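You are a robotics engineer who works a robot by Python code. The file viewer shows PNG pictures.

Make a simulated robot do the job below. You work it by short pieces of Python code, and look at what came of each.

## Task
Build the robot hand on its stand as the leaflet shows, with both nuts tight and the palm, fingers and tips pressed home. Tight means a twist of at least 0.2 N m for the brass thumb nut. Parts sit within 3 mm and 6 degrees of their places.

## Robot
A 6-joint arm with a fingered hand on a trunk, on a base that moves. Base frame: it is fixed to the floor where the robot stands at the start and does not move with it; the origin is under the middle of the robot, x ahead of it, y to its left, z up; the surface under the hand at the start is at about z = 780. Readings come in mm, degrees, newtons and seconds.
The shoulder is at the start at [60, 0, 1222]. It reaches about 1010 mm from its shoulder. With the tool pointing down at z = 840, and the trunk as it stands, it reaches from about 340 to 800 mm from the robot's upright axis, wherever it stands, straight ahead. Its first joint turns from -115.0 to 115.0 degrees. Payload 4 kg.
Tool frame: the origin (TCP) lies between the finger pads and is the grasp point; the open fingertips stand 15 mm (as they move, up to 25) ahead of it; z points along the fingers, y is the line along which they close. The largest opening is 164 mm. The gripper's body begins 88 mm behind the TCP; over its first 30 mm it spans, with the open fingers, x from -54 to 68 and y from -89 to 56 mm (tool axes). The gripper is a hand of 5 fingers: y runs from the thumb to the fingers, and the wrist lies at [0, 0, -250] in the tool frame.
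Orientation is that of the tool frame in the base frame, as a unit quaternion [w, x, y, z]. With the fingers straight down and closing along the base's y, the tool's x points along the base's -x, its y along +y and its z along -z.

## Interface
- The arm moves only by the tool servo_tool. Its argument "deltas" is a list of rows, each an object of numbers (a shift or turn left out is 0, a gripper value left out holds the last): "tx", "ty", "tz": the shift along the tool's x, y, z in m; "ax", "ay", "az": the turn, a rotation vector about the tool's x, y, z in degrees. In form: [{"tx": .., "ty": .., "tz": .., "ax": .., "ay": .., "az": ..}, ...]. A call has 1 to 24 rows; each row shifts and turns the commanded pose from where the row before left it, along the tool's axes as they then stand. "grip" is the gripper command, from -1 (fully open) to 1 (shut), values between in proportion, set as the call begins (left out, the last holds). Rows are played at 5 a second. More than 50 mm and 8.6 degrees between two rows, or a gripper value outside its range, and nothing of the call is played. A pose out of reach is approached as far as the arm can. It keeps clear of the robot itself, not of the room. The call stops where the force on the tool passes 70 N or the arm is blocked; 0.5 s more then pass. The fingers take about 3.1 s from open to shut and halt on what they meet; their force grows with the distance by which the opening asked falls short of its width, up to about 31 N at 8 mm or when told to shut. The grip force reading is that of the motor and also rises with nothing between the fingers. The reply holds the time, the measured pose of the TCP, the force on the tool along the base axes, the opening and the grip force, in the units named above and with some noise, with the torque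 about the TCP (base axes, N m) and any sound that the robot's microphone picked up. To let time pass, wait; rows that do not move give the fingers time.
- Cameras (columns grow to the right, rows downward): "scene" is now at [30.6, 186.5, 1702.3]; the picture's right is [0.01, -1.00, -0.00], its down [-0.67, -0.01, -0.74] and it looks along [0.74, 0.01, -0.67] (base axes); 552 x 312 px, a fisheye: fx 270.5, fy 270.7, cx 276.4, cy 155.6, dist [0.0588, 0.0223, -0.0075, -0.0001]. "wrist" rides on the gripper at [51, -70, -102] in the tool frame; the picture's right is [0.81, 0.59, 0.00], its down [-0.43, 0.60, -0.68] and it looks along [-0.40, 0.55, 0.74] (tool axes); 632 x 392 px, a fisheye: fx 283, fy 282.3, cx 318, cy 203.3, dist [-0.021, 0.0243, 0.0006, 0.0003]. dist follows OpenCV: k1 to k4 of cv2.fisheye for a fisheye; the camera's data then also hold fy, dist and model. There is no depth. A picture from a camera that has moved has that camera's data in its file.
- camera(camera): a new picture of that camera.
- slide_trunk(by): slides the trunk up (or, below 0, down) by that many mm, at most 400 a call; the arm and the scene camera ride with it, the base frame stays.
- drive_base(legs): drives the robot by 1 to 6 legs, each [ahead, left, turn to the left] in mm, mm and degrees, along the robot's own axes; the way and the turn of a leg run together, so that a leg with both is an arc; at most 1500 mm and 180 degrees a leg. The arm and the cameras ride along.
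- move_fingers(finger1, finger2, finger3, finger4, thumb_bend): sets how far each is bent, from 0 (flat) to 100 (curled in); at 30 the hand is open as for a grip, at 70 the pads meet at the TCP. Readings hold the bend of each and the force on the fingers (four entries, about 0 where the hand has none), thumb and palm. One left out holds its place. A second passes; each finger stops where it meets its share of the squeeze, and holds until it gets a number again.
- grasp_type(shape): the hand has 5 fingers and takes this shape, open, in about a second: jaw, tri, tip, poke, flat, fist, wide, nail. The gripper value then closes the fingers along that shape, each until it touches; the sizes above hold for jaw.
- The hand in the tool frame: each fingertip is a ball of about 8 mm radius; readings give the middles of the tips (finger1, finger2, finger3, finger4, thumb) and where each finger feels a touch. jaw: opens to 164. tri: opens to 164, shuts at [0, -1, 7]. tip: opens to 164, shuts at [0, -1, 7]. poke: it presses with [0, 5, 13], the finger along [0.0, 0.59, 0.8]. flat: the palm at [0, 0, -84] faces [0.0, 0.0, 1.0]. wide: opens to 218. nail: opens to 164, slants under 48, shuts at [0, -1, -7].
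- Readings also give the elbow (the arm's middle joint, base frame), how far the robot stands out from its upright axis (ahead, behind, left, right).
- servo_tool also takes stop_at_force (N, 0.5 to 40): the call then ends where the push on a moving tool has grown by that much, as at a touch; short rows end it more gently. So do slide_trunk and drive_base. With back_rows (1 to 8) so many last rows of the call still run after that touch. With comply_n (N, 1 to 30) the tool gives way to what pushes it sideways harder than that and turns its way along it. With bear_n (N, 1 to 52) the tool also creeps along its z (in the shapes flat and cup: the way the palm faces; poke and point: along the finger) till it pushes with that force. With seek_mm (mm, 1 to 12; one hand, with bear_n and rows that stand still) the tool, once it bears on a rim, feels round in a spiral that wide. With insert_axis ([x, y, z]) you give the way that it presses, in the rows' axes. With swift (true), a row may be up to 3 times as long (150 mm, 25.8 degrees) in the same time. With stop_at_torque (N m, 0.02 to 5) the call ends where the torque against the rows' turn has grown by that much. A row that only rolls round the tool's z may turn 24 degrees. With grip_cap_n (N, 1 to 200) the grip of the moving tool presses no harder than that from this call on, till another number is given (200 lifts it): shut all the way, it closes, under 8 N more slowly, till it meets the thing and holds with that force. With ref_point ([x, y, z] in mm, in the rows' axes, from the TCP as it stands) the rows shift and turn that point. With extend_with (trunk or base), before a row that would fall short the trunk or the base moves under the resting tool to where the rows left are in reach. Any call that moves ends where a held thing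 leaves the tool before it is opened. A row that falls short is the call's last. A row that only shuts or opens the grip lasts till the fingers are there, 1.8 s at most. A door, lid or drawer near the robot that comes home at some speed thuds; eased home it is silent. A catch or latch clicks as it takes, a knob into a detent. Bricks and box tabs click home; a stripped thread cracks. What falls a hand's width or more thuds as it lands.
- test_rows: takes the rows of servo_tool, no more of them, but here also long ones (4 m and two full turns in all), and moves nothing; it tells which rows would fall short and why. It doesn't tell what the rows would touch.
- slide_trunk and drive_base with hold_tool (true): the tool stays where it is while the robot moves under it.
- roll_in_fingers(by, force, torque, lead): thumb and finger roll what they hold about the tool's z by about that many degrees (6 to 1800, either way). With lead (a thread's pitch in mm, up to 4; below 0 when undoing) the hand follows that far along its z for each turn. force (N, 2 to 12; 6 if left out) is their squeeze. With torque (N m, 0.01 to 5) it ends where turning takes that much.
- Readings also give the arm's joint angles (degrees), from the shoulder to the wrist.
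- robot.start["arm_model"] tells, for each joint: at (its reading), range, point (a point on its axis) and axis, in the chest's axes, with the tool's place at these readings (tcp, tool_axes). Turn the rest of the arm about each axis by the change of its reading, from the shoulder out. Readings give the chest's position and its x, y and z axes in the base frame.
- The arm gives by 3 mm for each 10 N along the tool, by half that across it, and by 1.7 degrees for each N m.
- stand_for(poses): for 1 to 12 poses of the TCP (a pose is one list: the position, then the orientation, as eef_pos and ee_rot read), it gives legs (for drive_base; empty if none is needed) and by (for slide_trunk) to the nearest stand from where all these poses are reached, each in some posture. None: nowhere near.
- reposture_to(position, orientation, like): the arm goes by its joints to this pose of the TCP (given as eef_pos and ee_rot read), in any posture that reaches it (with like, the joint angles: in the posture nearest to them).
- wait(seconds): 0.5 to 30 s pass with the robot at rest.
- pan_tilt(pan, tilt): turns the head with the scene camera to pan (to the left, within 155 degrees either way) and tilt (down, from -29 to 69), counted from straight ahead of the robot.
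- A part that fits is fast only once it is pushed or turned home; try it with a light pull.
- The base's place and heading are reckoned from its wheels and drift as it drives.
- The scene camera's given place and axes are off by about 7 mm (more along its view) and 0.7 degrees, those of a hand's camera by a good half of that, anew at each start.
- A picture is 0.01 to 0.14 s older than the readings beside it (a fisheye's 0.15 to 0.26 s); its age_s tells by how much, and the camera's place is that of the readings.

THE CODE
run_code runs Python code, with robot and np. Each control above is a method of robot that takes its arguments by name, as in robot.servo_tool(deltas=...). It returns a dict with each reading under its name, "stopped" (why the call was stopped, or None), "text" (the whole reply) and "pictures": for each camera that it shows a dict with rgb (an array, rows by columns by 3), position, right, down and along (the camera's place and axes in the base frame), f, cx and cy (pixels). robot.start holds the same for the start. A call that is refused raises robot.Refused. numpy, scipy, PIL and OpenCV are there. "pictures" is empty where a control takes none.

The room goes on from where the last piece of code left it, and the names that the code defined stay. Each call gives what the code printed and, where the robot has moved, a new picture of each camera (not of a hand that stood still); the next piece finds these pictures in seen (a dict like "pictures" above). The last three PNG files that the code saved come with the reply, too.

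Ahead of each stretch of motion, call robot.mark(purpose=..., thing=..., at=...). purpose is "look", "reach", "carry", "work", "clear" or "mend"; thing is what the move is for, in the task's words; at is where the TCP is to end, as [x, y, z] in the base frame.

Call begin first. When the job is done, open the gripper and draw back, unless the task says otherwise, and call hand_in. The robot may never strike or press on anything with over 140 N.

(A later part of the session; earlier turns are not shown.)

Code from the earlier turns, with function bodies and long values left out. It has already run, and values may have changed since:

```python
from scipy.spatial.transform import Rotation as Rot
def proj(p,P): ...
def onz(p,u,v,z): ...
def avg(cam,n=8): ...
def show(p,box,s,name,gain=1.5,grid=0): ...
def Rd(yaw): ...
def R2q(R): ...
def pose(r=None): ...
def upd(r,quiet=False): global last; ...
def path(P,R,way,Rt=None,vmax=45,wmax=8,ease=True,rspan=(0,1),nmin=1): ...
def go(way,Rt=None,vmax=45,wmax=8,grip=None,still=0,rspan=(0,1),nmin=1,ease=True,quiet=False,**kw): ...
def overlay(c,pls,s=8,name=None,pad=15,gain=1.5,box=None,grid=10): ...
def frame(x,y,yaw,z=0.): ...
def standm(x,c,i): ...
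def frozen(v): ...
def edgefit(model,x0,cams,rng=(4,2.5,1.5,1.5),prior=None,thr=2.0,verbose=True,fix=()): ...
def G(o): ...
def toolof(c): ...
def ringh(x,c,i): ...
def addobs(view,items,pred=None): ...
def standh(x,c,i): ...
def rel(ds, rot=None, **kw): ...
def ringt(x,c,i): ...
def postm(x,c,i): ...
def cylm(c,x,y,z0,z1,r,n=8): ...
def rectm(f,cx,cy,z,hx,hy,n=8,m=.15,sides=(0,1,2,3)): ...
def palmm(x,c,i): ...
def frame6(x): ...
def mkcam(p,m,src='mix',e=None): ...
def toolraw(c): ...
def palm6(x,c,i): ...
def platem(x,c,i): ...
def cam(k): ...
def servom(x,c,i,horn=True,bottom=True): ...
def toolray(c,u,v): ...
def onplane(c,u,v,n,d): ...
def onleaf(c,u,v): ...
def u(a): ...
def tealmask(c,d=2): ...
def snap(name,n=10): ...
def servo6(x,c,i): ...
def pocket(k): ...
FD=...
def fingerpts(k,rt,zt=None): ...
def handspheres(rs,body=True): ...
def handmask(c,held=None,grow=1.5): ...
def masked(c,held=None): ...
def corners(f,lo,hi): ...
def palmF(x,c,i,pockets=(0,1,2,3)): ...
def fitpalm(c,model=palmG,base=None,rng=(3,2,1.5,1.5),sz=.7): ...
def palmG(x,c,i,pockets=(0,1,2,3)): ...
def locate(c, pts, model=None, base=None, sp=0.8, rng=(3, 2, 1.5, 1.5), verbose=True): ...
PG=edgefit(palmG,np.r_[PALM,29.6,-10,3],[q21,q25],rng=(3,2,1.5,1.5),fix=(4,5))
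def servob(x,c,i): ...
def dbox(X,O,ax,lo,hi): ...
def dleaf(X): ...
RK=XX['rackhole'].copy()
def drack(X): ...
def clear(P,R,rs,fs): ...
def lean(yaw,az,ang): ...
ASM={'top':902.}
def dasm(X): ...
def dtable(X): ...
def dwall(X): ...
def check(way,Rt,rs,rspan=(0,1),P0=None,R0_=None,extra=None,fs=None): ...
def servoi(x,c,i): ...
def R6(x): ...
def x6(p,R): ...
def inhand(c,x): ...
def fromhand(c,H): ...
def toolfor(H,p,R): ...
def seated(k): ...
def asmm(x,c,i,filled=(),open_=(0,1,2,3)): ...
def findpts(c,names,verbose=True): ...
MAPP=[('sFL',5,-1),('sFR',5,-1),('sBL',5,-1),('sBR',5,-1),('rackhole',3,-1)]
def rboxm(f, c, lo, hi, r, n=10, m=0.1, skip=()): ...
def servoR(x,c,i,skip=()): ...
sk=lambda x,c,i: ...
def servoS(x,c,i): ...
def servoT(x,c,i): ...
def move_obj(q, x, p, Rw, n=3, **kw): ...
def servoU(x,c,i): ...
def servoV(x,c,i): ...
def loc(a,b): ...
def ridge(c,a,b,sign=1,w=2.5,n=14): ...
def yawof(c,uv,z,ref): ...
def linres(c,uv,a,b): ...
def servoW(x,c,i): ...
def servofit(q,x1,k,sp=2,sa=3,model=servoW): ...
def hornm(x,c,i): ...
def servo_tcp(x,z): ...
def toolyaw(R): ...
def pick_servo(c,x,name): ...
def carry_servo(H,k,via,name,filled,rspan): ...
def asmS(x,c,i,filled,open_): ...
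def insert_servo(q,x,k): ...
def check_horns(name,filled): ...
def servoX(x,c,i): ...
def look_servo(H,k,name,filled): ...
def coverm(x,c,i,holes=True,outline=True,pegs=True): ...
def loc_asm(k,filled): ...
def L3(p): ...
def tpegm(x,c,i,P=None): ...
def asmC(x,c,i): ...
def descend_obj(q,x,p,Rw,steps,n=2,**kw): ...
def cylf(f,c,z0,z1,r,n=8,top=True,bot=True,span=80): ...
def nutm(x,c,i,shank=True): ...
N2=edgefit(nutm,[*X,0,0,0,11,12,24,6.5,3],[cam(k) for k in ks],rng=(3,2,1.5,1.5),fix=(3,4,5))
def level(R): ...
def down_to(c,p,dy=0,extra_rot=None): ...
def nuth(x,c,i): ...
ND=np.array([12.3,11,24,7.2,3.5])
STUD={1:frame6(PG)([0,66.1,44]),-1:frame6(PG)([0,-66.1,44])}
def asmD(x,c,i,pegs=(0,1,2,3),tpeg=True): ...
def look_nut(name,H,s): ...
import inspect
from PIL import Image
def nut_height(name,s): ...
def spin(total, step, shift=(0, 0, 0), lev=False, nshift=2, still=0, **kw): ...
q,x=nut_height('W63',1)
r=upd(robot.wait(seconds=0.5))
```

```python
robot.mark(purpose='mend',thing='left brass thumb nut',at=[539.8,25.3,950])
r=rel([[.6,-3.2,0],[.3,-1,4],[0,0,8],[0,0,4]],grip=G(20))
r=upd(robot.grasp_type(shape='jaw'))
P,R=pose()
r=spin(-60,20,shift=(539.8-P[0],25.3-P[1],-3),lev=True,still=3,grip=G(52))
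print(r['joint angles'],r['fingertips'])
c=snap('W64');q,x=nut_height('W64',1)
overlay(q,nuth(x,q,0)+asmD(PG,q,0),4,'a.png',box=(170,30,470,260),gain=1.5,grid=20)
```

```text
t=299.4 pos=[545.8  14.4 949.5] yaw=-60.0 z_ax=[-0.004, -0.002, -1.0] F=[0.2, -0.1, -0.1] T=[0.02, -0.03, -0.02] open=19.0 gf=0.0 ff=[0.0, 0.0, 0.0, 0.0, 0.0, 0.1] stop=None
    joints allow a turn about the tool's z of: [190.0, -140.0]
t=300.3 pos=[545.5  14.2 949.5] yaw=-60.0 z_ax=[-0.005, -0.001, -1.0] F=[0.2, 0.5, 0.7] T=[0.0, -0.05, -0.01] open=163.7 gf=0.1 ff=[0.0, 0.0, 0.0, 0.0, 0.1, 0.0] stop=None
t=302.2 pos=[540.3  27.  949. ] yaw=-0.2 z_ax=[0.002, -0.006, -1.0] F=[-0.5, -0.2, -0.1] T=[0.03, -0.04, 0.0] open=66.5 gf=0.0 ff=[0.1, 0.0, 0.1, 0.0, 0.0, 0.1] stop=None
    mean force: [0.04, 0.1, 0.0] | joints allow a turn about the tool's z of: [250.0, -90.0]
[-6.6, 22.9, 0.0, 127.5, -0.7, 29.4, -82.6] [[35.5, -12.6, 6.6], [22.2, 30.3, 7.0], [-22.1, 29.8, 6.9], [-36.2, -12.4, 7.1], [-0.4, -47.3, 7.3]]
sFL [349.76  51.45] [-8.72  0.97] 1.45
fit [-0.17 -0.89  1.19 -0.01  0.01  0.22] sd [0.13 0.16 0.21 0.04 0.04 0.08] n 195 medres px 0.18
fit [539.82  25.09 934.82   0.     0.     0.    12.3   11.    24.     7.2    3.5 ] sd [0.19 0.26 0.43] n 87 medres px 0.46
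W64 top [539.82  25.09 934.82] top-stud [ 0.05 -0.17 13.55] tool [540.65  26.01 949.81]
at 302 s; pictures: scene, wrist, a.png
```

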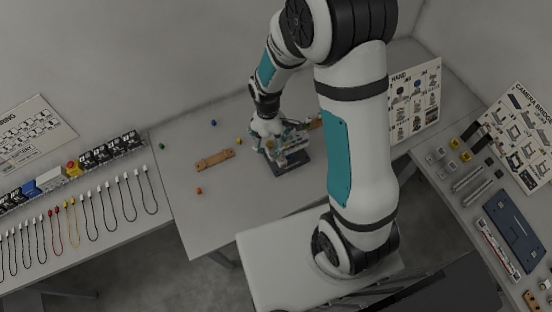

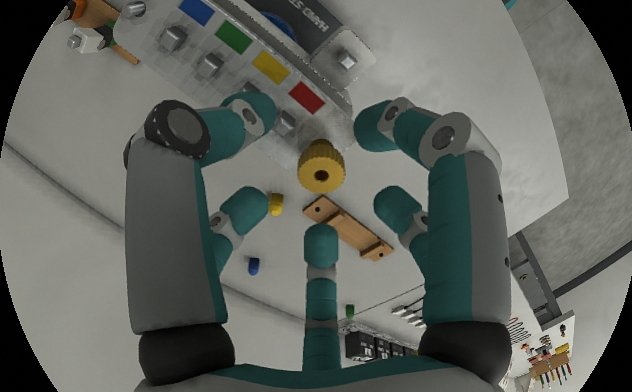

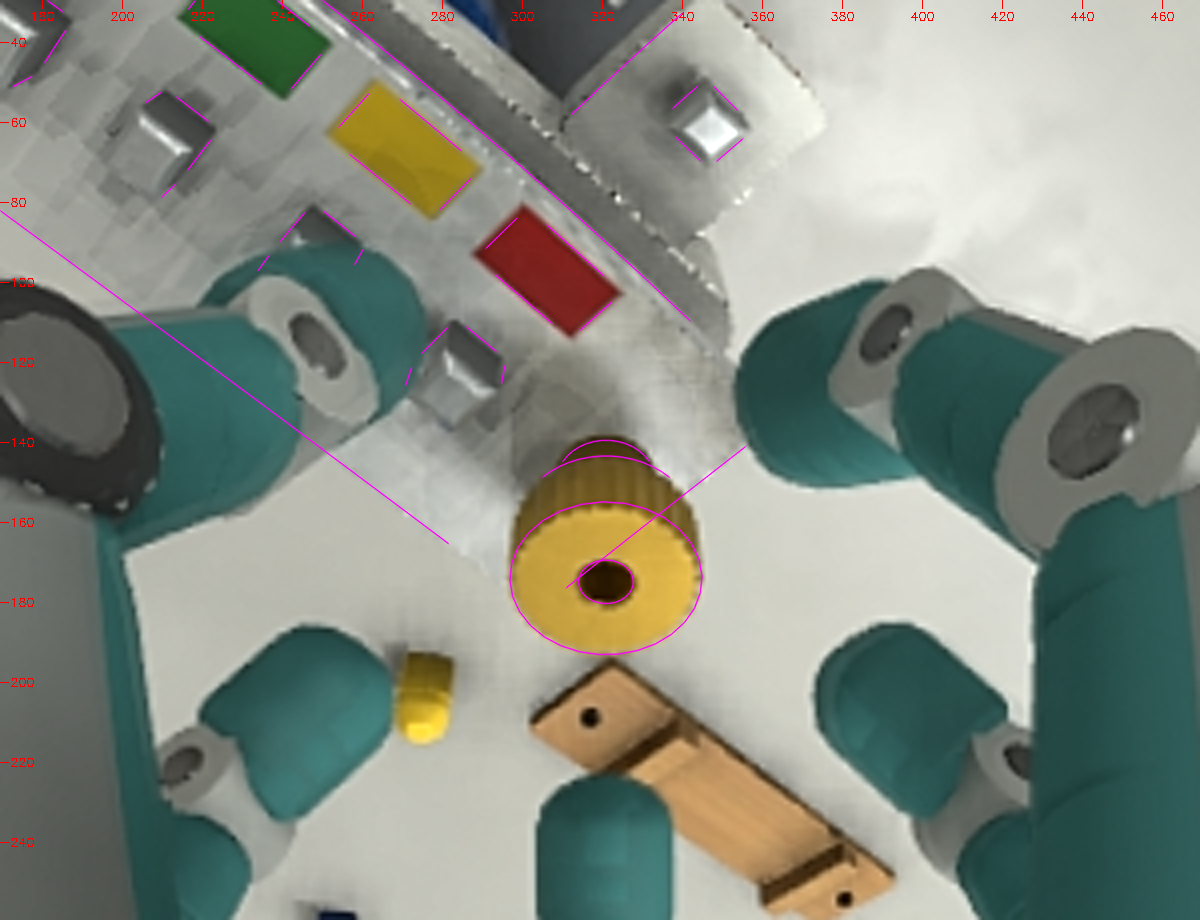

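```python
robot.mark(purpose='work',thing='left brass thumb nut',at=[539.8,25.3,937])
Pc,Rc=q['tool'];d=np.array([539.8,25.2,937.2])-Pc;lv=level(Rc)
r=rel([d*[1,1,.35],d*[0,0,.4],d*[0,0,.25]],rot=[lv],grip=G(44))
r=rel([[0,0,0]]*5,grip=1,grip_cap_n=28)
print(r['fingertips'],r['finger forces'])
r=spin(24,3,stop_at_torque=0.26)
print(r['joint angles'],r['torque'],r['fingertips'])
```

```text
t=303.3 pos=[537.7  25.6 934.4] yaw=-0.1 z_ax=[0.004, 0.004, -1.0] F=[0.2, 0.7, 0.2] T=[0.0, 0.0, 0.01] open=41.6 gf=0.1 ff=[0.0, 0.0, 0.0, 0.0, 0.0, 0.0] stop=None
    joints allow a turn about the tool's z of: [250.0, -90.0]
t=306.1 pos=[539.1  26.3 933.7] yaw=-0.1 z_ax=[0.004, 0.004, -1.0] F=[1.4, 1.7, -3.7] T=[0.01, 0.01, -0.06] open=20.6 gf=28.3 ff=[24.6, 26.0, 25.9, 24.7, 26.6, 0.0] stop=None
    mean force: [0.17, 0.26, 0.21] | touch: [[12.5, -4.3, 6.3], [7.1, 9.3, 5.4], [-6.8, 8.8, 6.6], [-13.3, -4.3, 5.8], [-0.2, -13.8, 5.8]] | joints allow a turn about the tool's z of: [250.0, -90.0]
[[15.6, -5.5, 5.4], [9.2, 13.3, 6.1], [-10.0, 12.6, 6.2], [-17.5, -5.7, 5.7], [0.1, -18.5, 5.7]] [24.6, 26.0, 25.9, 24.7, 26.6, 0.0]
t=308.4 pos=[538.6  26.5 933.3] yaw=-23.0 z_ax=[0.003, -0.005, -1.0] F=[1.9, 0.6, 0.3] T=[-0.08, -0.02, 0.3] open=21.0 gf=27.9 ff=[26.2, 25.1, 26.4, 31.6, 29.9, 0.1] stop=stopped in row 8: the torque grew by the amount asked; the commanded pose is now the measured one
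    touch: [[10.7, -7.0, 5.4], [8.7, 6.5, 6.2], [-4.4, 10.1, 5.3], [-13.1, -2.6, 5.2], [-0.4, -13.8, 5.4]] | joints allow a turn about the tool's z of: [230.0, -110.0] | stopped in row 8: the torque grew by the amount asked; the commanded pose is now the measured one
[-6.6, 25.0, 0.0, 127.5, -0.6, 27.3, -59.9] [-0.08, -0.02, 0.3] [[14.9, -7.9, 6.0], [11.3, 10.1, 6.1], [-6.6, 13.4, 5.8], [-16.7, -3.4, 5.3], [0.1, -18.5, 5.7]]
at 308 s; pictures: scene, wrist
```

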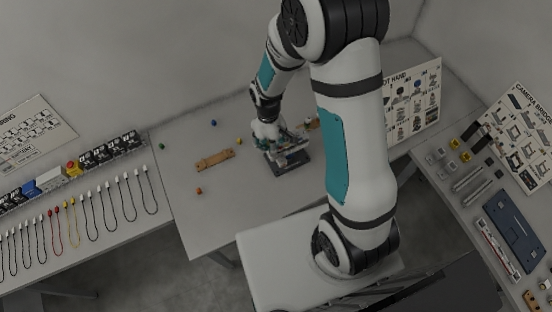

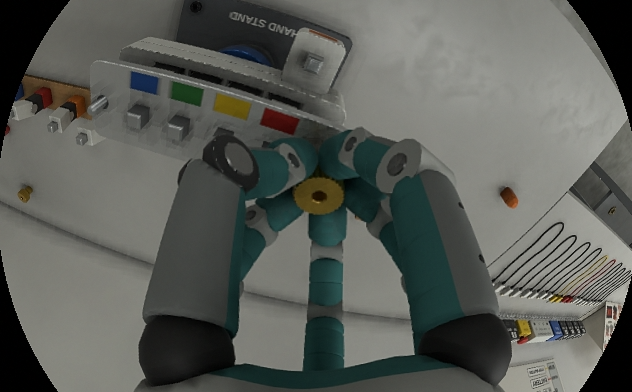

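```python
r=upd(robot.wait(seconds=0.5));print(r['torque'])
print(r['text'])
S=avg('scene',6);Image.fromarray(S['rgb']).resize((1656,936),Image.LANCZOS).save('s.png')
```

```text
t=309.0 pos=[538.6  26.4 933.7] yaw=-23.0 z_ax=[0.001, -0.006, -1.0] F=[-0.6, 3.1, -0.7] T=[-0.11, -0.02, 0.3] open=21.0 gf=27.6 ff=[23.4, 22.0, 28.2, 32.8, 31.4, 0.1] stop=None
    mean force: [0.54, 1.46, 0.07] | touch: [[11.1, -2.6, 5.4], [6.1, 7.4, 6.0], [-7.5, 8.3, 5.1], [-13.1, -6.2, 6.2], [-0.8, -13.8, 6.2]]
[-0.11, -0.02, 0.3]
time: 309.0
eef_pos: [538.6, 26.4, 933.7]
ee_rot: [0.001, 0.199, 0.98, -0.003]
ft_force: [-0.6, 3.1, -0.7]
mean force: [0.54, 1.46, 0.07]
torque: [-0.11, -0.02, 0.3]
opening: 21.0
gripper_force: 27.6
shape: jaw
bend: [67.0, 67.0, 67.0, 65.0, 64.0]
finger forces: [23.4, 22.0, 28.2, 32.8, 31.4, 0.1]
fingertips: [[14.8, -3.7, 6.0], [9.4, 11.0, 6.1], [-10.1, 12.5, 6.0], [-18.2, -6.1, 6.4], [-0.5, -19.4, 6.7]]
touch: [[11.1, -2.6, 5.4], [6.1, 7.4, 6.0], [-7.5, 8.3, 5.1], [-13.1, -6.2, 6.2], [-0.8, -13.8, 6.2]]
joint angles: [-6.6, 25.0, 0.0, 127.6, -0.6, 27.3, -59.8]
elbow: [318.8, 0.6, 1522.0]
trunk travel left (down, up): [-750.0, 240.0]
robot x, y, heading: [75.4, -23.2, -0.2]
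stands out: [522.0, 335.0, 308.0, 308.0]
chest position: [76.1, -19.0, 1222.9]
chest axes: [[1.0, 0.0006, -0.0013], [-0.0006, 1.0, -0.0013], [0.0013, 0.0013, 1.0]]
head pan, tilt: [-18.0, 59.9]
at 309 s; pictures: scene, wrist, s.png
```

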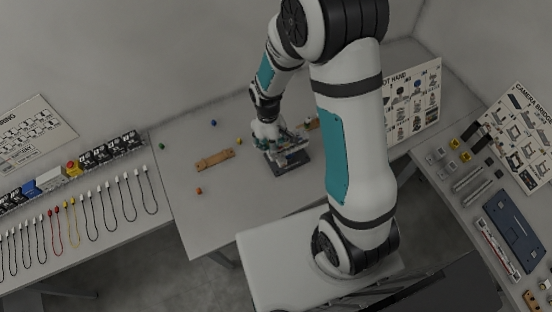

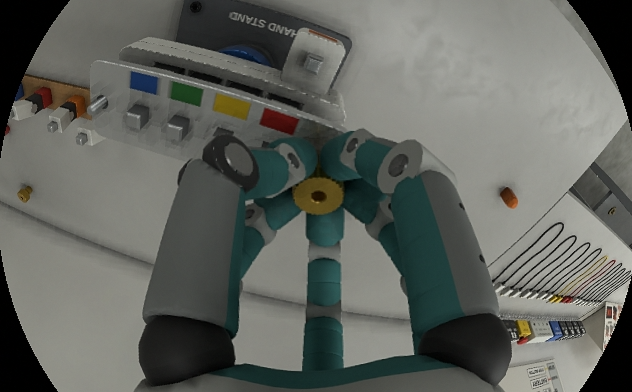

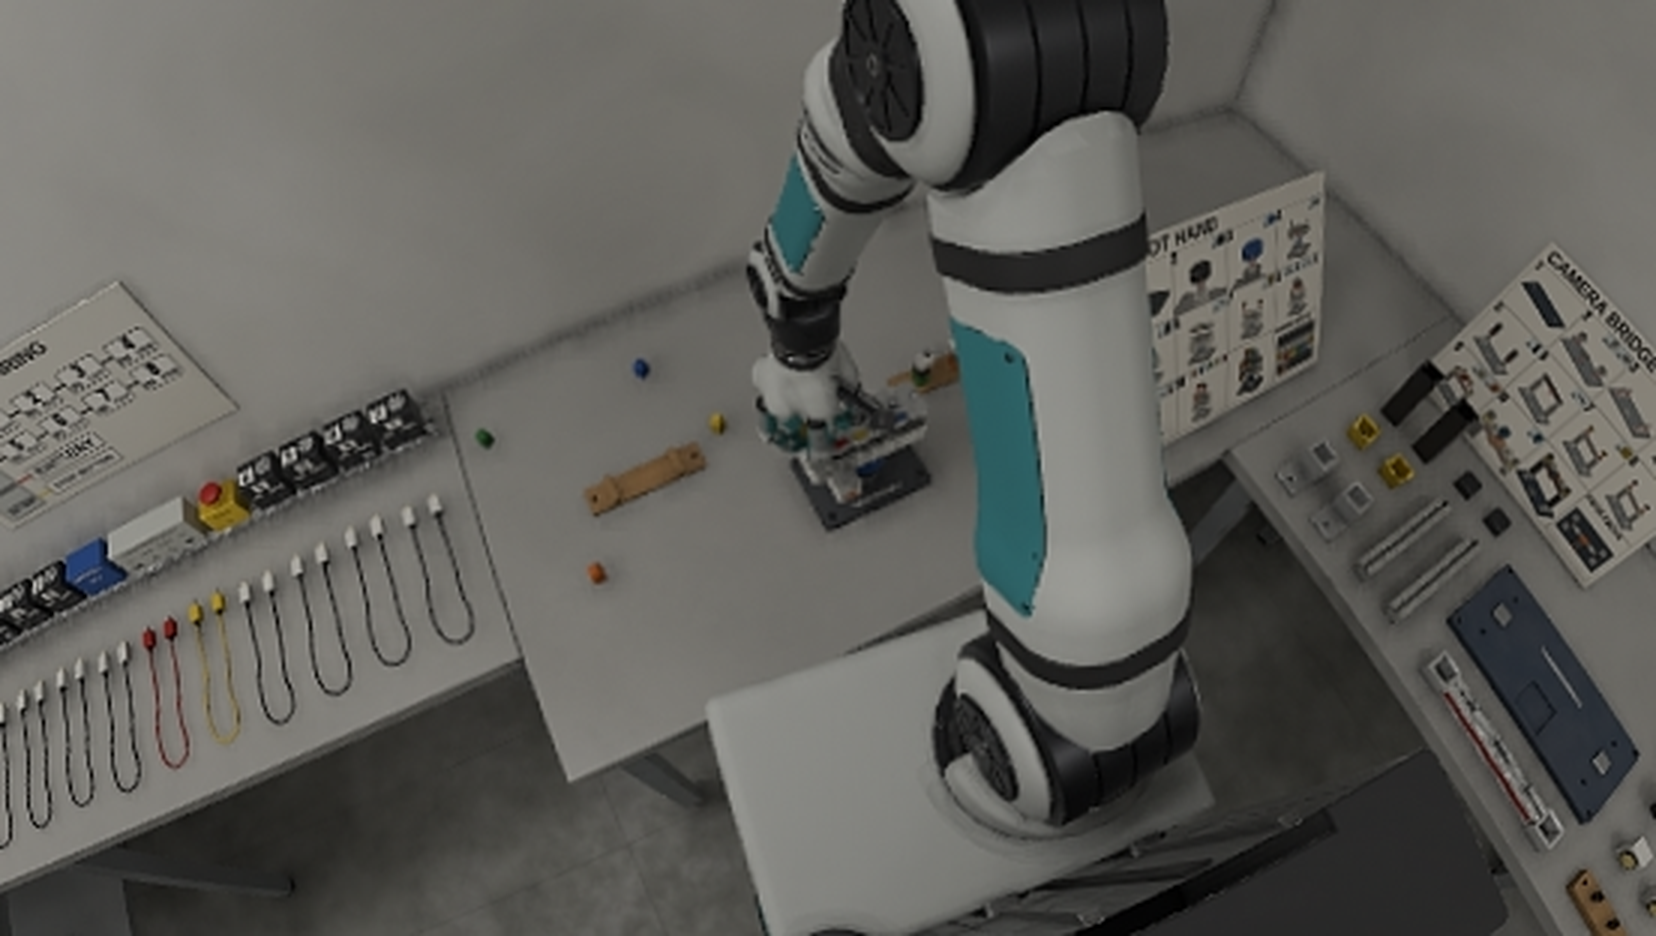

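```python
def PQ(p,yaw=-81): return [float(v) for v in p]+[float(v) for v in R2q(Rd(yaw))]
A_=[PQ([910.7,-371.1,806]),PQ([561,-105,937]),PQ([660,-168,850]),PQ([700,-400,850]),PQ([501,-2,930]),PQ([800,-412,805]),PQ([530,0,1030]),PQ([505,25,990])]
B_=[PQ([676,108,805]),PQ([820,188,805]),PQ([525,303,805]),PQ([765,425,805])]
for nm_,ps_ in(('A',A_),('A+3',A_+B_[:3]),('all',A_+B_),('B',B_+A_[6:])):
    r_=robot.stand_for(poses=ps_);print(nm_,{k:v for k,v in (r_ or {}).items() if k not in('pictures',)})
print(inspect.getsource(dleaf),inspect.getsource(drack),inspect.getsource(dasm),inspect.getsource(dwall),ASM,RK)
```

```text
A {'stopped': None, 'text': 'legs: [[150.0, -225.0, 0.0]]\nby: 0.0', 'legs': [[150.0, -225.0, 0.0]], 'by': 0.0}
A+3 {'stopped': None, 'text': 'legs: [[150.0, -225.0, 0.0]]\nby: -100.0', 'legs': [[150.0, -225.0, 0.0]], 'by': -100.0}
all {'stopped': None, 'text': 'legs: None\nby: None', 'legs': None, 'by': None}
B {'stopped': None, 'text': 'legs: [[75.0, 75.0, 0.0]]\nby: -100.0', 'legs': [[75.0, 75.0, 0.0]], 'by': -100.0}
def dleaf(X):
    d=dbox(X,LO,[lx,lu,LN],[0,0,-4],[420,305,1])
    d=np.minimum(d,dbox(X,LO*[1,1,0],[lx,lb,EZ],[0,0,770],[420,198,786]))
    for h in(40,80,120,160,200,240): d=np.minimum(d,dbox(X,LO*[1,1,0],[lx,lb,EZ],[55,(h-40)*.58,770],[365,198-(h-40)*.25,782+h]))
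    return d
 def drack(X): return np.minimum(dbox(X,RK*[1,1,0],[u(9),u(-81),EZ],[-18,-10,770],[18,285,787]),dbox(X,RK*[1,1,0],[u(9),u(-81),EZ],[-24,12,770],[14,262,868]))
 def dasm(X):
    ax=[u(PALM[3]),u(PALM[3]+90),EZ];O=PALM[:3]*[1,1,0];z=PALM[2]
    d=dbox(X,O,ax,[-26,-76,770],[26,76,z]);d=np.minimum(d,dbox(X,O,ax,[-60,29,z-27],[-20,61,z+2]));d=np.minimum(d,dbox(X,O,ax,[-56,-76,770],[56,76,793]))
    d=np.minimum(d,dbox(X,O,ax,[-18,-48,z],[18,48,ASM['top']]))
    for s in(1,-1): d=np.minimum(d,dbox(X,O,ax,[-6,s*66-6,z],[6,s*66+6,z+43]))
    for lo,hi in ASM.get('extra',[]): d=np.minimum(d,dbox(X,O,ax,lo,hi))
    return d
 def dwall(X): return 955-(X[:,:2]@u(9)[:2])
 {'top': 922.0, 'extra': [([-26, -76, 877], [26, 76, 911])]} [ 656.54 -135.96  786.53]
at 309 s; pictures: scene, wrist
```

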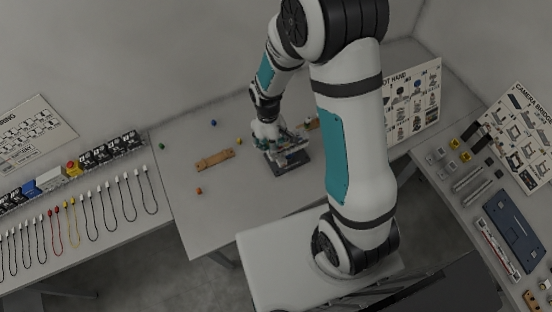

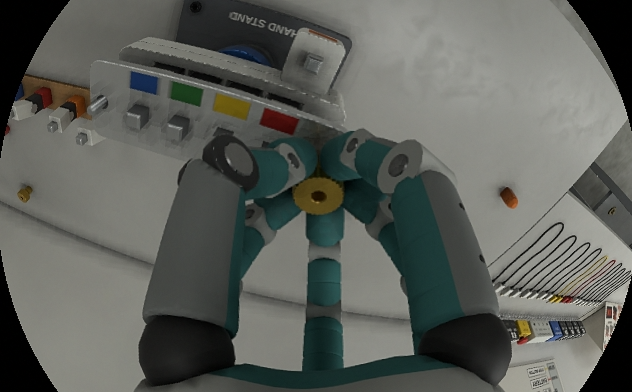

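```python
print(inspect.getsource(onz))
for nm_,uv,z_ in [('corner',(1228,455),781),('right edge',(1590,936),781),('right edge2',(1400,690),781),('front',(985,592),781),('FL',(570,780),781),('leg foot?',(1195,575),0),('leg top',(1245,490),740),('foot2',(1265,540),0)]:
    print(nm_,onz(S,np.array([uv[0]/3-.33,uv[1]/3-.33]),z_))
show(S,box=(360,120,552,312),sc=5,name='s.png') if False else Image.fromarray(np.clip(S['rgb'][120:312,360:552].astype(float)*1.8,0,255).astype(np.uint8)).resize((960,960),Image.LANCZOS).save('s.png')
```

```text
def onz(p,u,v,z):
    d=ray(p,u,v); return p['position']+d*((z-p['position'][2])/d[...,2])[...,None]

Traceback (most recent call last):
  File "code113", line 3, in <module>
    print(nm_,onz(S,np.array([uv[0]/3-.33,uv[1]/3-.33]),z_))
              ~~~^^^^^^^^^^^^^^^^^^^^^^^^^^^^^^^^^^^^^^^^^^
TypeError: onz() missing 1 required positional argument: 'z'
at 309 s; pictures: none, as the robot has not moved
```

```python
for nm_,uv,z_ in [('corner',(1228,455),781),('right edge',(1560,900),781),('right edge2',(1400,690),781),('front',(985,592),781),('FL',(570,780),781),('leg foot?',(1195,575),0),('leg top',(1245,490),740),('foot2',(1265,540),0)]:
    print(nm_,onz(S,uv[0]/3-.33,uv[1]/3-.33,z_))
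Image.fromarray(np.clip(S['rgb'][120:312,360:552].astype(float)*1.8,0,255).astype(np.uint8)).resize((960,960),Image.LANCZOS).save('s.png')
for lg in ([150,-225],[90,-212]): pass
print(MAPP)
```

```text
corner [ 427.74 -544.77  781.  ]
right edge [-304.44 -697.71  781.  ]
right edge2 [  44.09 -604.77  781.  ]
front [ 357.93 -138.59  781.  ]
FL [286.39 380.61 781.  ]
leg foot? [ 466.48 -883.01    0.  ]
leg top [ 384.87 -570.4   740.  ]
foot2 [  482.87 -1111.7     -0.  ]
[('sFL', 5, -1), ('sFR', 5, -1), ('sBL', 5, -1), ('sBR', 5, -1), ('rackhole', 3, -1)]
at 309 s; pictures: s.png
```

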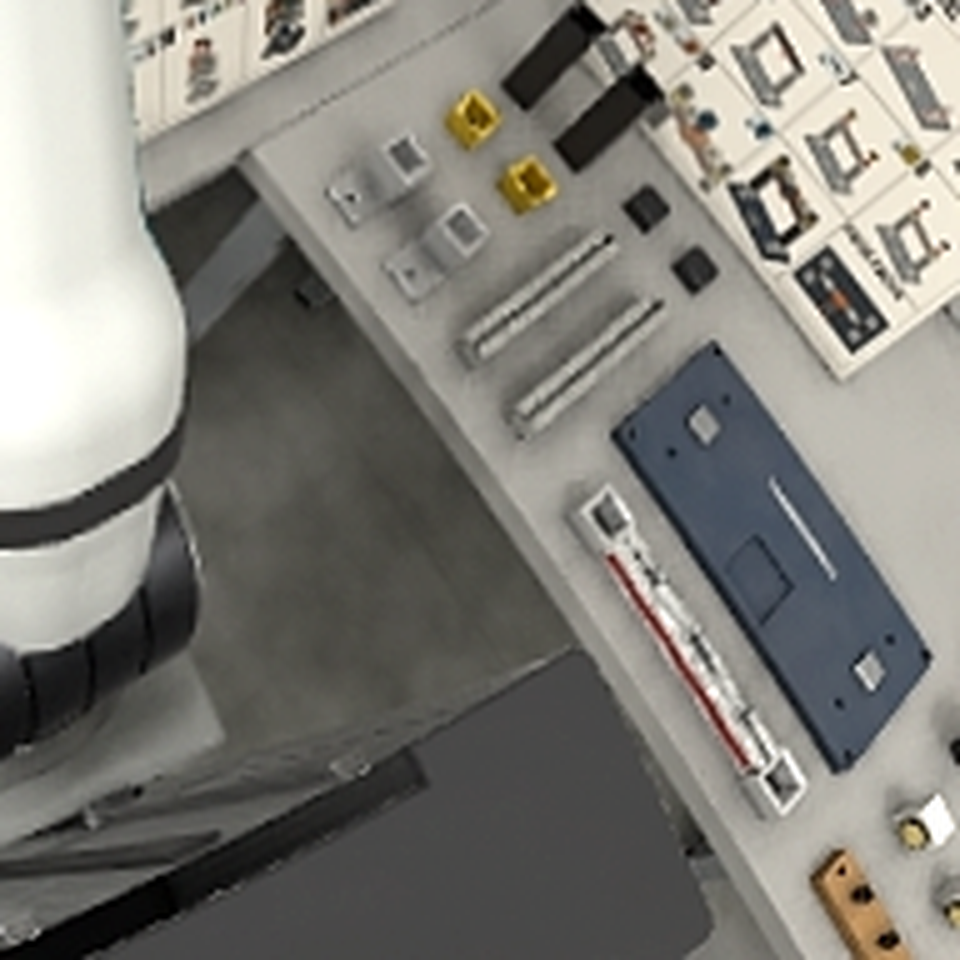

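```python
robot.mark(purpose='clear',thing='left brass thumb nut',at=[545,30,1000])
r=rel([[0,0,0]]*2,grip=G(38))
r=go([[538.6,26.4,965],[545,30,1000]],Rd(-81),vmax=25,wmax=10,rspan=(.25,1),grip=G(50)) if False else None
P,R=pose()
pp=path(P,R,[[538.6,26.4,965],[545,30,1000]],Rd(-81),20,8,True,(.25,1));print(len(pp))
r=go([[538.6,26.4,965],[545,30,1000]],Rd(-81),vmax=20,rspan=(.25,1),still=1)
c=snap('W65')
robot.mark(purpose='reach',thing='second brass thumb nut',at=[635,-152,1000])
r=upd(robot.drive_base(legs=[[90,-182,0]]));print(r['robot x, y, heading'])
c=snap('W66')
Image.fromarray(c['rgb']).resize((1580,980),Image.LANCZOS).save('w66.png')
```

```text
t=310.9 pos=[539.6  26.3 932.8] yaw=-23.5 z_ax=[0.001, -0.004, -1.0] F=[-0.3, 0.0, -0.5] T=[-0.05, 0.02, -0.03] open=36.8 gf=0.0 ff=[0.0, 0.0, 0.0, 0.0, 0.1, 0.0] stop=None
    mean force: [2.61, 0.12, 0.67] | joints allow a turn about the tool's z of: [230.0, -110.0]
12
t=314.0 pos=[ 544.4   30.7 1000.3] yaw=-80.9 z_ax=[0.002, 0.006, -1.0] F=[0.1, 0.3, -0.6] T=[-0.01, 0.01, -0.01] open=36.8 gf=0.1 ff=[0.0, 0.1, 0.0, 0.1, 0.0, 0.0] stop=None
    joints allow a turn about the tool's z of: [170.0, -170.0]
t=316.0 pos=[ 634.1 -153.3  998.7] yaw=-80.5 z_ax=[0.003, 0.003, -1.0] F=[-0.3, 0.6, -0.3] T=[0.01, 0.01, 0.01] open=36.8 gf=0.1 ff=[0.1, 0.1, 0.0, 0.0, 0.1, 0.1] stop=None
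[166.3, -203.2, 0.1]
at 316 s; pictures: scene, wrist, w66.png
```

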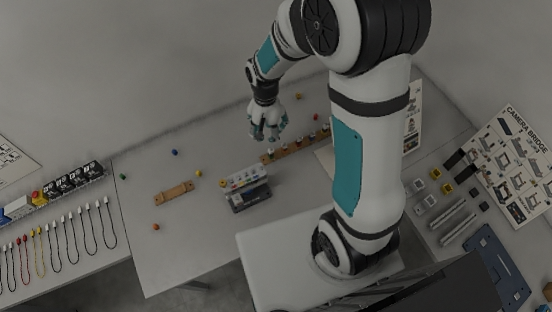

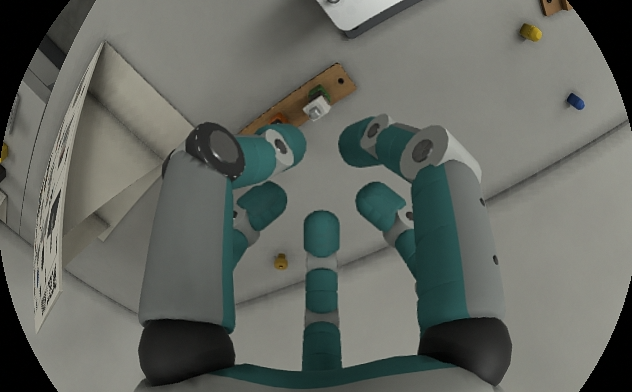

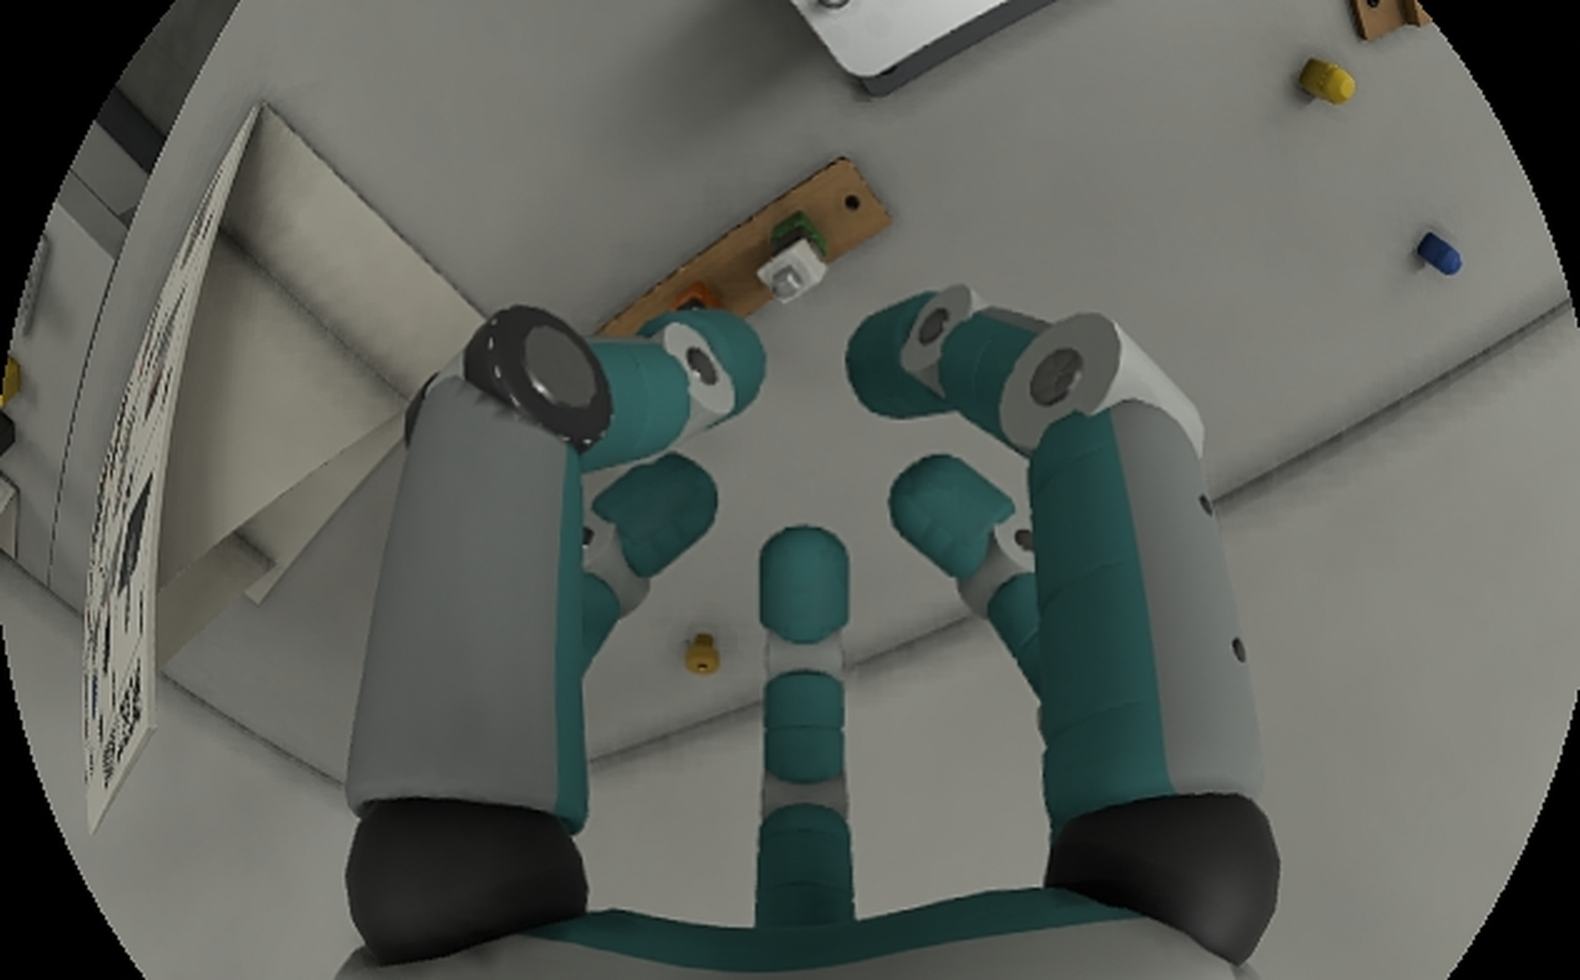

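```python
c=cam('W66')
print(findpts(c,MAPP[4:]));print('nut2',N2,proj(c,np.array(N2[:3])))
x=edgefit(nutm,N2,[c],rng=(4,2,1.5),fix=(2,3,4,5,6,7,8,9,10))
overlay(c,nutm(x,c,0),10,'a.png',box=(250,230,320,290),gain=1.5,grid=10)
way=[[800,-290,950],[890,-358,880],[908,-371,832]]
check(way,Rd(-81),[34]*5)
check([[800,-290,950],[890,-358,880],[910.7,-371,805]],Rd(-81),[34]*5)
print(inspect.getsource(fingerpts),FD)
```

```text
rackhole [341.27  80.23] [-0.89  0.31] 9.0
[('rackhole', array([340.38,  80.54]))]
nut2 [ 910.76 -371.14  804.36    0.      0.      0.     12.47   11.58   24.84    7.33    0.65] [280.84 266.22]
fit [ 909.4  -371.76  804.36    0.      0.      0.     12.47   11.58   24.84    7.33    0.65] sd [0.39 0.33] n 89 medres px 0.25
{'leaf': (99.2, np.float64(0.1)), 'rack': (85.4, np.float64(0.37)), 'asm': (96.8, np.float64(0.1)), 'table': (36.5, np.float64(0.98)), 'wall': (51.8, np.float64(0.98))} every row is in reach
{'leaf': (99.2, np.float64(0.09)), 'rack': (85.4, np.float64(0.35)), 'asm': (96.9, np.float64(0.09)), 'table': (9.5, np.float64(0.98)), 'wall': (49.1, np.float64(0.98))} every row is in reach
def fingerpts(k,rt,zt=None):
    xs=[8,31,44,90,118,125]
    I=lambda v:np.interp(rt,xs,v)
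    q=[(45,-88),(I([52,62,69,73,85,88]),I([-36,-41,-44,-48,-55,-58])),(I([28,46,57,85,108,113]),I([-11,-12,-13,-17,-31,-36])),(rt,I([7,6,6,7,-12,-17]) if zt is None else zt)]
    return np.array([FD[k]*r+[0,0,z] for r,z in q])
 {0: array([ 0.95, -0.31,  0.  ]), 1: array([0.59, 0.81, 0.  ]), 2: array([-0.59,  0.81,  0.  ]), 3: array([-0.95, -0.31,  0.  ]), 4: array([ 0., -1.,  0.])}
at 316 s; pictures: scene, wrist, a.png
```

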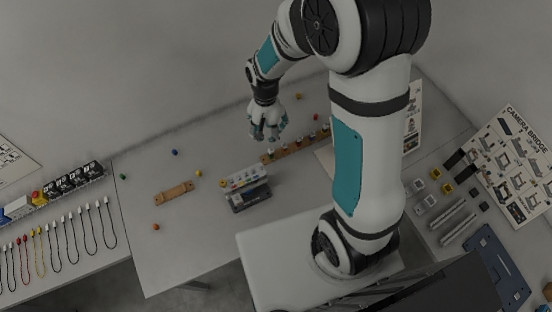

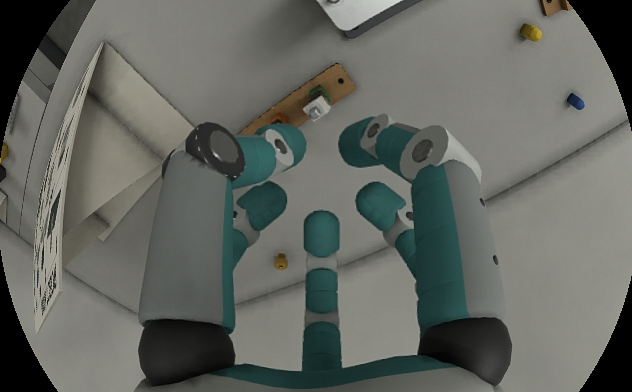

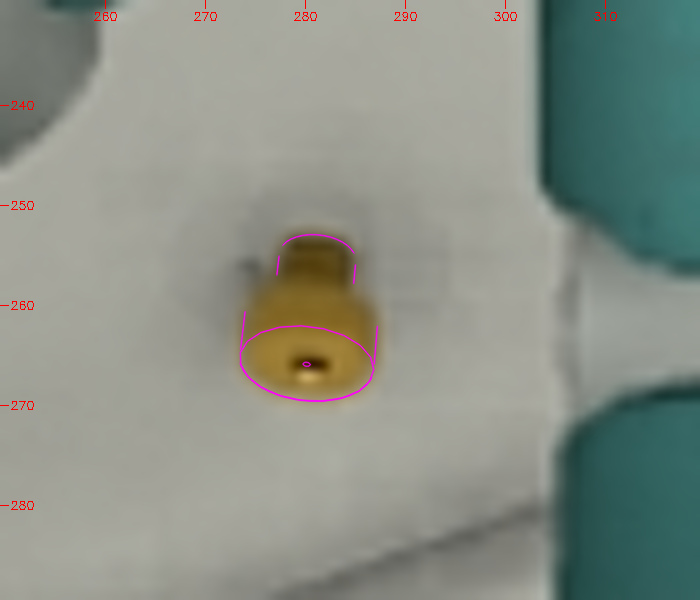

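```python
robot.mark(purpose='reach',thing='second brass thumb nut',at=[909.5,-371.7,806])
r=go([[800,-290,950],[890,-358,880],[909,-371.5,832]],Rd(-81),grip=G(50),still=2)
c=snap('W67');c['mask']=tealmask(c)
x=edgefit(nutm,np.r_[909.4,-371.7,804.6,0,0,0,ND],[c],rng=(8,4,2,1.5),fix=(2,3,4,5,6,7,8,9,10))
xz=edgefit(nutm,x,[c],rng=(2,1.5),fix=(3,4,5,6,7,8,9,10))
print(c['tool'][0],r['fingertips'])
overlay(c,nutm(x,c,0),2.5,'a.png',gain=1.3)
```

```text
t=319.3 pos=[ 909.7 -370.   833.8] yaw=-81.1 z_ax=[0.003, 0.003, -1.0] F=[1.0, -0.6, 0.4] T=[-0.02, -0.03, 0.0] open=48.9 gf=0.1 ff=[0.0, 0.0, 0.0, 0.0, 0.1, 0.0] stop=None
    mean force: [0.35, -0.18, -0.21] | joints allow a turn about the tool's z of: [190.0, -150.0]
fit [ 911.66 -368.01  804.6     0.      0.      0.     12.3    11.     24.      7.2     3.5 ] sd [0.12 0.09] n 83 medres px 0.34
fit [ 911.18 -367.79  805.35    0.      0.      0.     12.3    11.     24.      7.2     3.5 ] sd [0.45 0.22 0.7 ] n 84 medres px 0.31
[ 909.49 -369.83  833.32] [[31.0, -10.0, 7.0], [19.3, 27.1, 5.8], [-20.1, 26.6, 7.1], [-31.0, -11.2, 6.7], [0.7, -33.5, 7.1]]
at 319 s; pictures: scene, wrist, a.png
```

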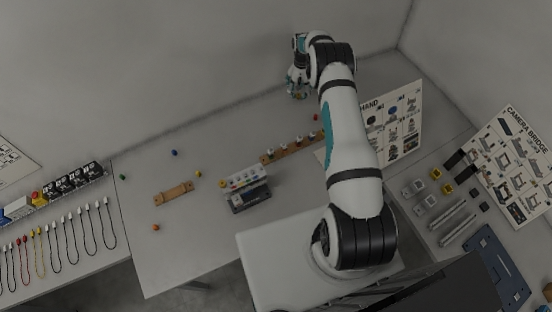

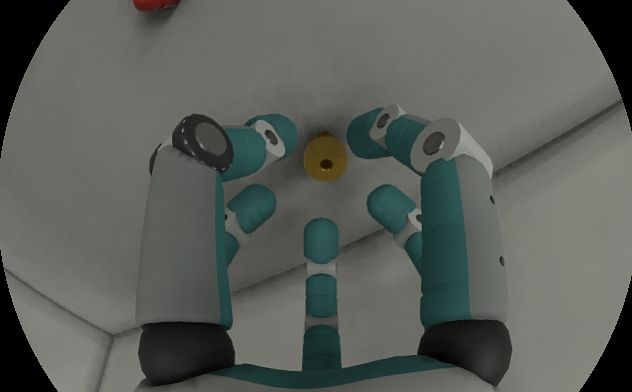

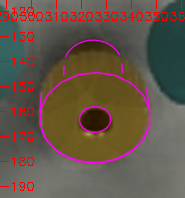

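```python
r=down_to(c,[911.6,-367.9,806.0])
r=rel([[0,0,0]]*4,grip=1,grip_cap_n=12)
print(r['fingertips'],r['finger forces'])
robot.mark(purpose='carry',thing='second brass thumb nut',at=[560.8,-105.3,952])
r=rel([[0,0,5],[0,0,12],[-4,3,20],[0,0,0],[0,0,0]])
c=snap('W68');c['mask']=tealmask(c);Pc,Rc=c['tool']
x=edgefit(nuth,np.r_[Pc+[0,0,-1],0,0,0,ND],[c],rng=(6,4,2,1.5),fix=(3,4,5,6,7,8,9,10))
H=inhand(c,x);print(H[0],r['fingertips'])
overlay(c,nuth(x,c,0),6,'a.png',box=(240,110,400,260),gain=1.5)
```

```text
t=320.6 pos=[ 910.9 -367.9  806.1] yaw=-80.9 z_ax=[-0.003, -0.003, -1.0] F=[0.2, 0.3, -0.4] T=[0.01, 0.0, -0.05] open=48.9 gf=0.0 ff=[0.0, 0.1, 0.1, 0.0, 0.0, 0.0] stop=None
    joints allow a turn about the tool's z of: [190.0, -150.0]
t=322.7 pos=[ 911.2 -368.9  804.6] yaw=-80.9 z_ax=[-0.003, -0.003, -1.0] F=[-1.3, 0.1, -0.1] T=[0.0, -0.01, -0.01] open=19.5 gf=12.0 ff=[11.2, 10.1, 12.0, 10.7, 11.6, 0.1] stop=None
    mean force: [-0.15, 0.0, 0.2] | touch: [[9.7, -3.1, 5.6], [7.0, 8.7, 6.4], [-8.1, 10.9, 6.6], [-12.2, -4.5, 7.4], [-0.7, -12.1, 6.2]] | joints allow a turn about the tool's z of: [190.0, -150.0]
[[15.4, -5.0, 5.9], [10.4, 14.0, 5.7], [-10.0, 15.5, 6.4], [-18.2, -5.3, 6.9], [0.6, -17.0, 7.1]] [11.2, 10.1, 12.0, 10.7, 11.6, 0.1]
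t=323.9 pos=[ 908.3 -365.   841.3] yaw=-80.9 z_ax=[-0.003, -0.003, -1.0] F=[-0.8, -0.6, -1.1] T=[0.0, 0.0, 0.03] open=19.7 gf=12.0 ff=[11.1, 9.9, 12.7, 10.7, 12.3, 0.0] stop=None
    mean force: [0.13, -0.12, -0.67] | touch: [[9.6, -4.4, 6.4], [7.8, 10.1, 6.1], [-7.7, 10.5, 6.9], [-13.1, -3.7, 7.2], [-1.1, -11.9, 6.4]] | joints allow a turn about the tool's z of: [190.0, -150.0]
fit [ 914.11 -368.5   835.68    0.      0.      0.     12.3    11.     24.      7.2     3.5 ] sd [1.39 0.72 1.73] n 45 medres px 0.3
[-4.65  4.81  6.2 ] [[15.4, -5.0, 5.9], [10.4, 14.0, 5.7], [-10.5, 14.6, 7.1], [-18.0, -6.3, 6.9], [-0.2, -17.6, 5.7]]
at 324 s; pictures: scene, wrist, a.png
```

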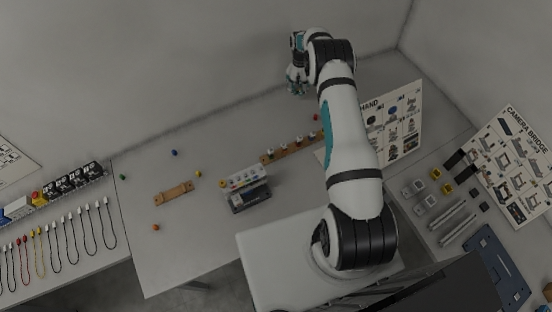

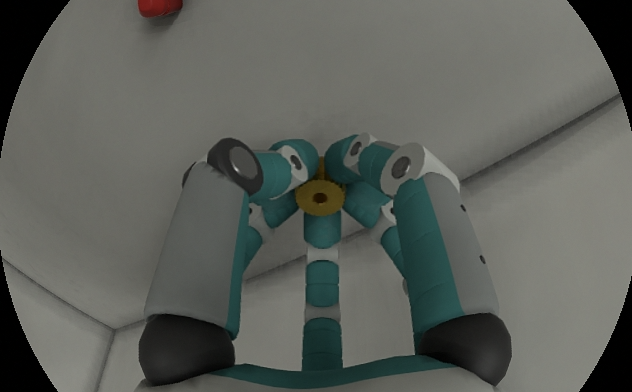

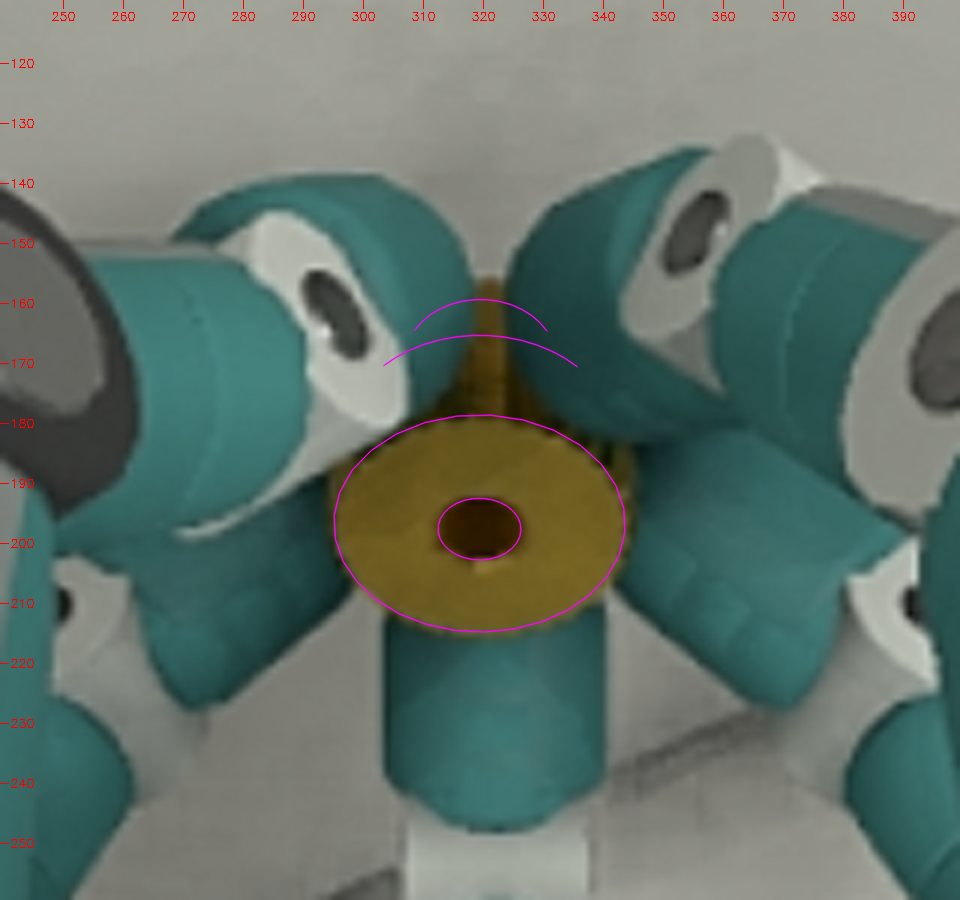

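```python
x=edgefit(nuth,np.r_[Pc+Rc@[-1,.3,.9],0,0,0,ND],[c],rng=(3,2,1.5),fix=(2,3,4,5,6,7,8,9,10))
H=inhand(c,x);print(H[0])
tg=STUD[-1]+[0,0,6+24]-Rd(-81)@H[0]
way=[[830,-300,925],[620,-140,985],tg]
check(way,Rd(-81),[19]*5,extra=np.array([[0,0,18,8]]))
r=go(way,Rd(-81),still=3)
q,x=look_nut('W69',H,-1)
```

```text
fit [ 909.82 -366.23  840.98    0.      0.      0.     12.3    11.     24.      7.2     3.5 ] sd [0.1 0.1] n 38 medres px 0.14
[-1.75  0.92  0.9 ]
{'leaf': (113.1, np.float64(0.68)), 'rack': (70.2, np.float64(0.58)), 'asm': (5.9, np.float64(0.98)), 'table': (39.8, np.float64(0.0)), 'wall': (59.9, np.float64(0.0))} every row is in reach
t=328.0 pos=[ 558.3 -103.4  951.8] yaw=-80.9 z_ax=[-0.003, -0.003, -1.0] F=[-0.3, -0.4, 0.1] T=[0.02, 0.02, 0.0] open=19.7 gf=12.0 ff=[11.2, 8.3, 13.3, 10.3, 11.7, 0.0] stop=None
    mean force: [0.05, 0.32, -0.71] | touch: [[11.2, -4.3, 6.2], [8.2, 9.8, 6.1], [-6.1, 11.4, 7.9], [-12.9, -3.4, 5.7], [-0.8, -11.1, 5.6]] | joints allow a turn about the tool's z of: [160.0, -180.0]
sFR [294.86  52.68] [-0.99 -0.05] 3.86
fit [ 0.38  0.84  2.33  0.01 -0.    0.03] sd [0.14 0.17 0.21 0.05 0.04 0.07] n 206 medres px 0.19
fit [ 561.25 -102.68  952.82    0.      3.67    1.17   12.3    11.     24.      7.2     3.5 ] sd [0.29 0.17 0.34 2.13 1.46] n 52 medres px 0.28
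in hand [-1.32  1.95  0.94] bottom - stud [0.   4.12 7.6 ] top - stud [ 0.49  2.59 31.55]
at 328 s; pictures: scene, wrist, a.png
```

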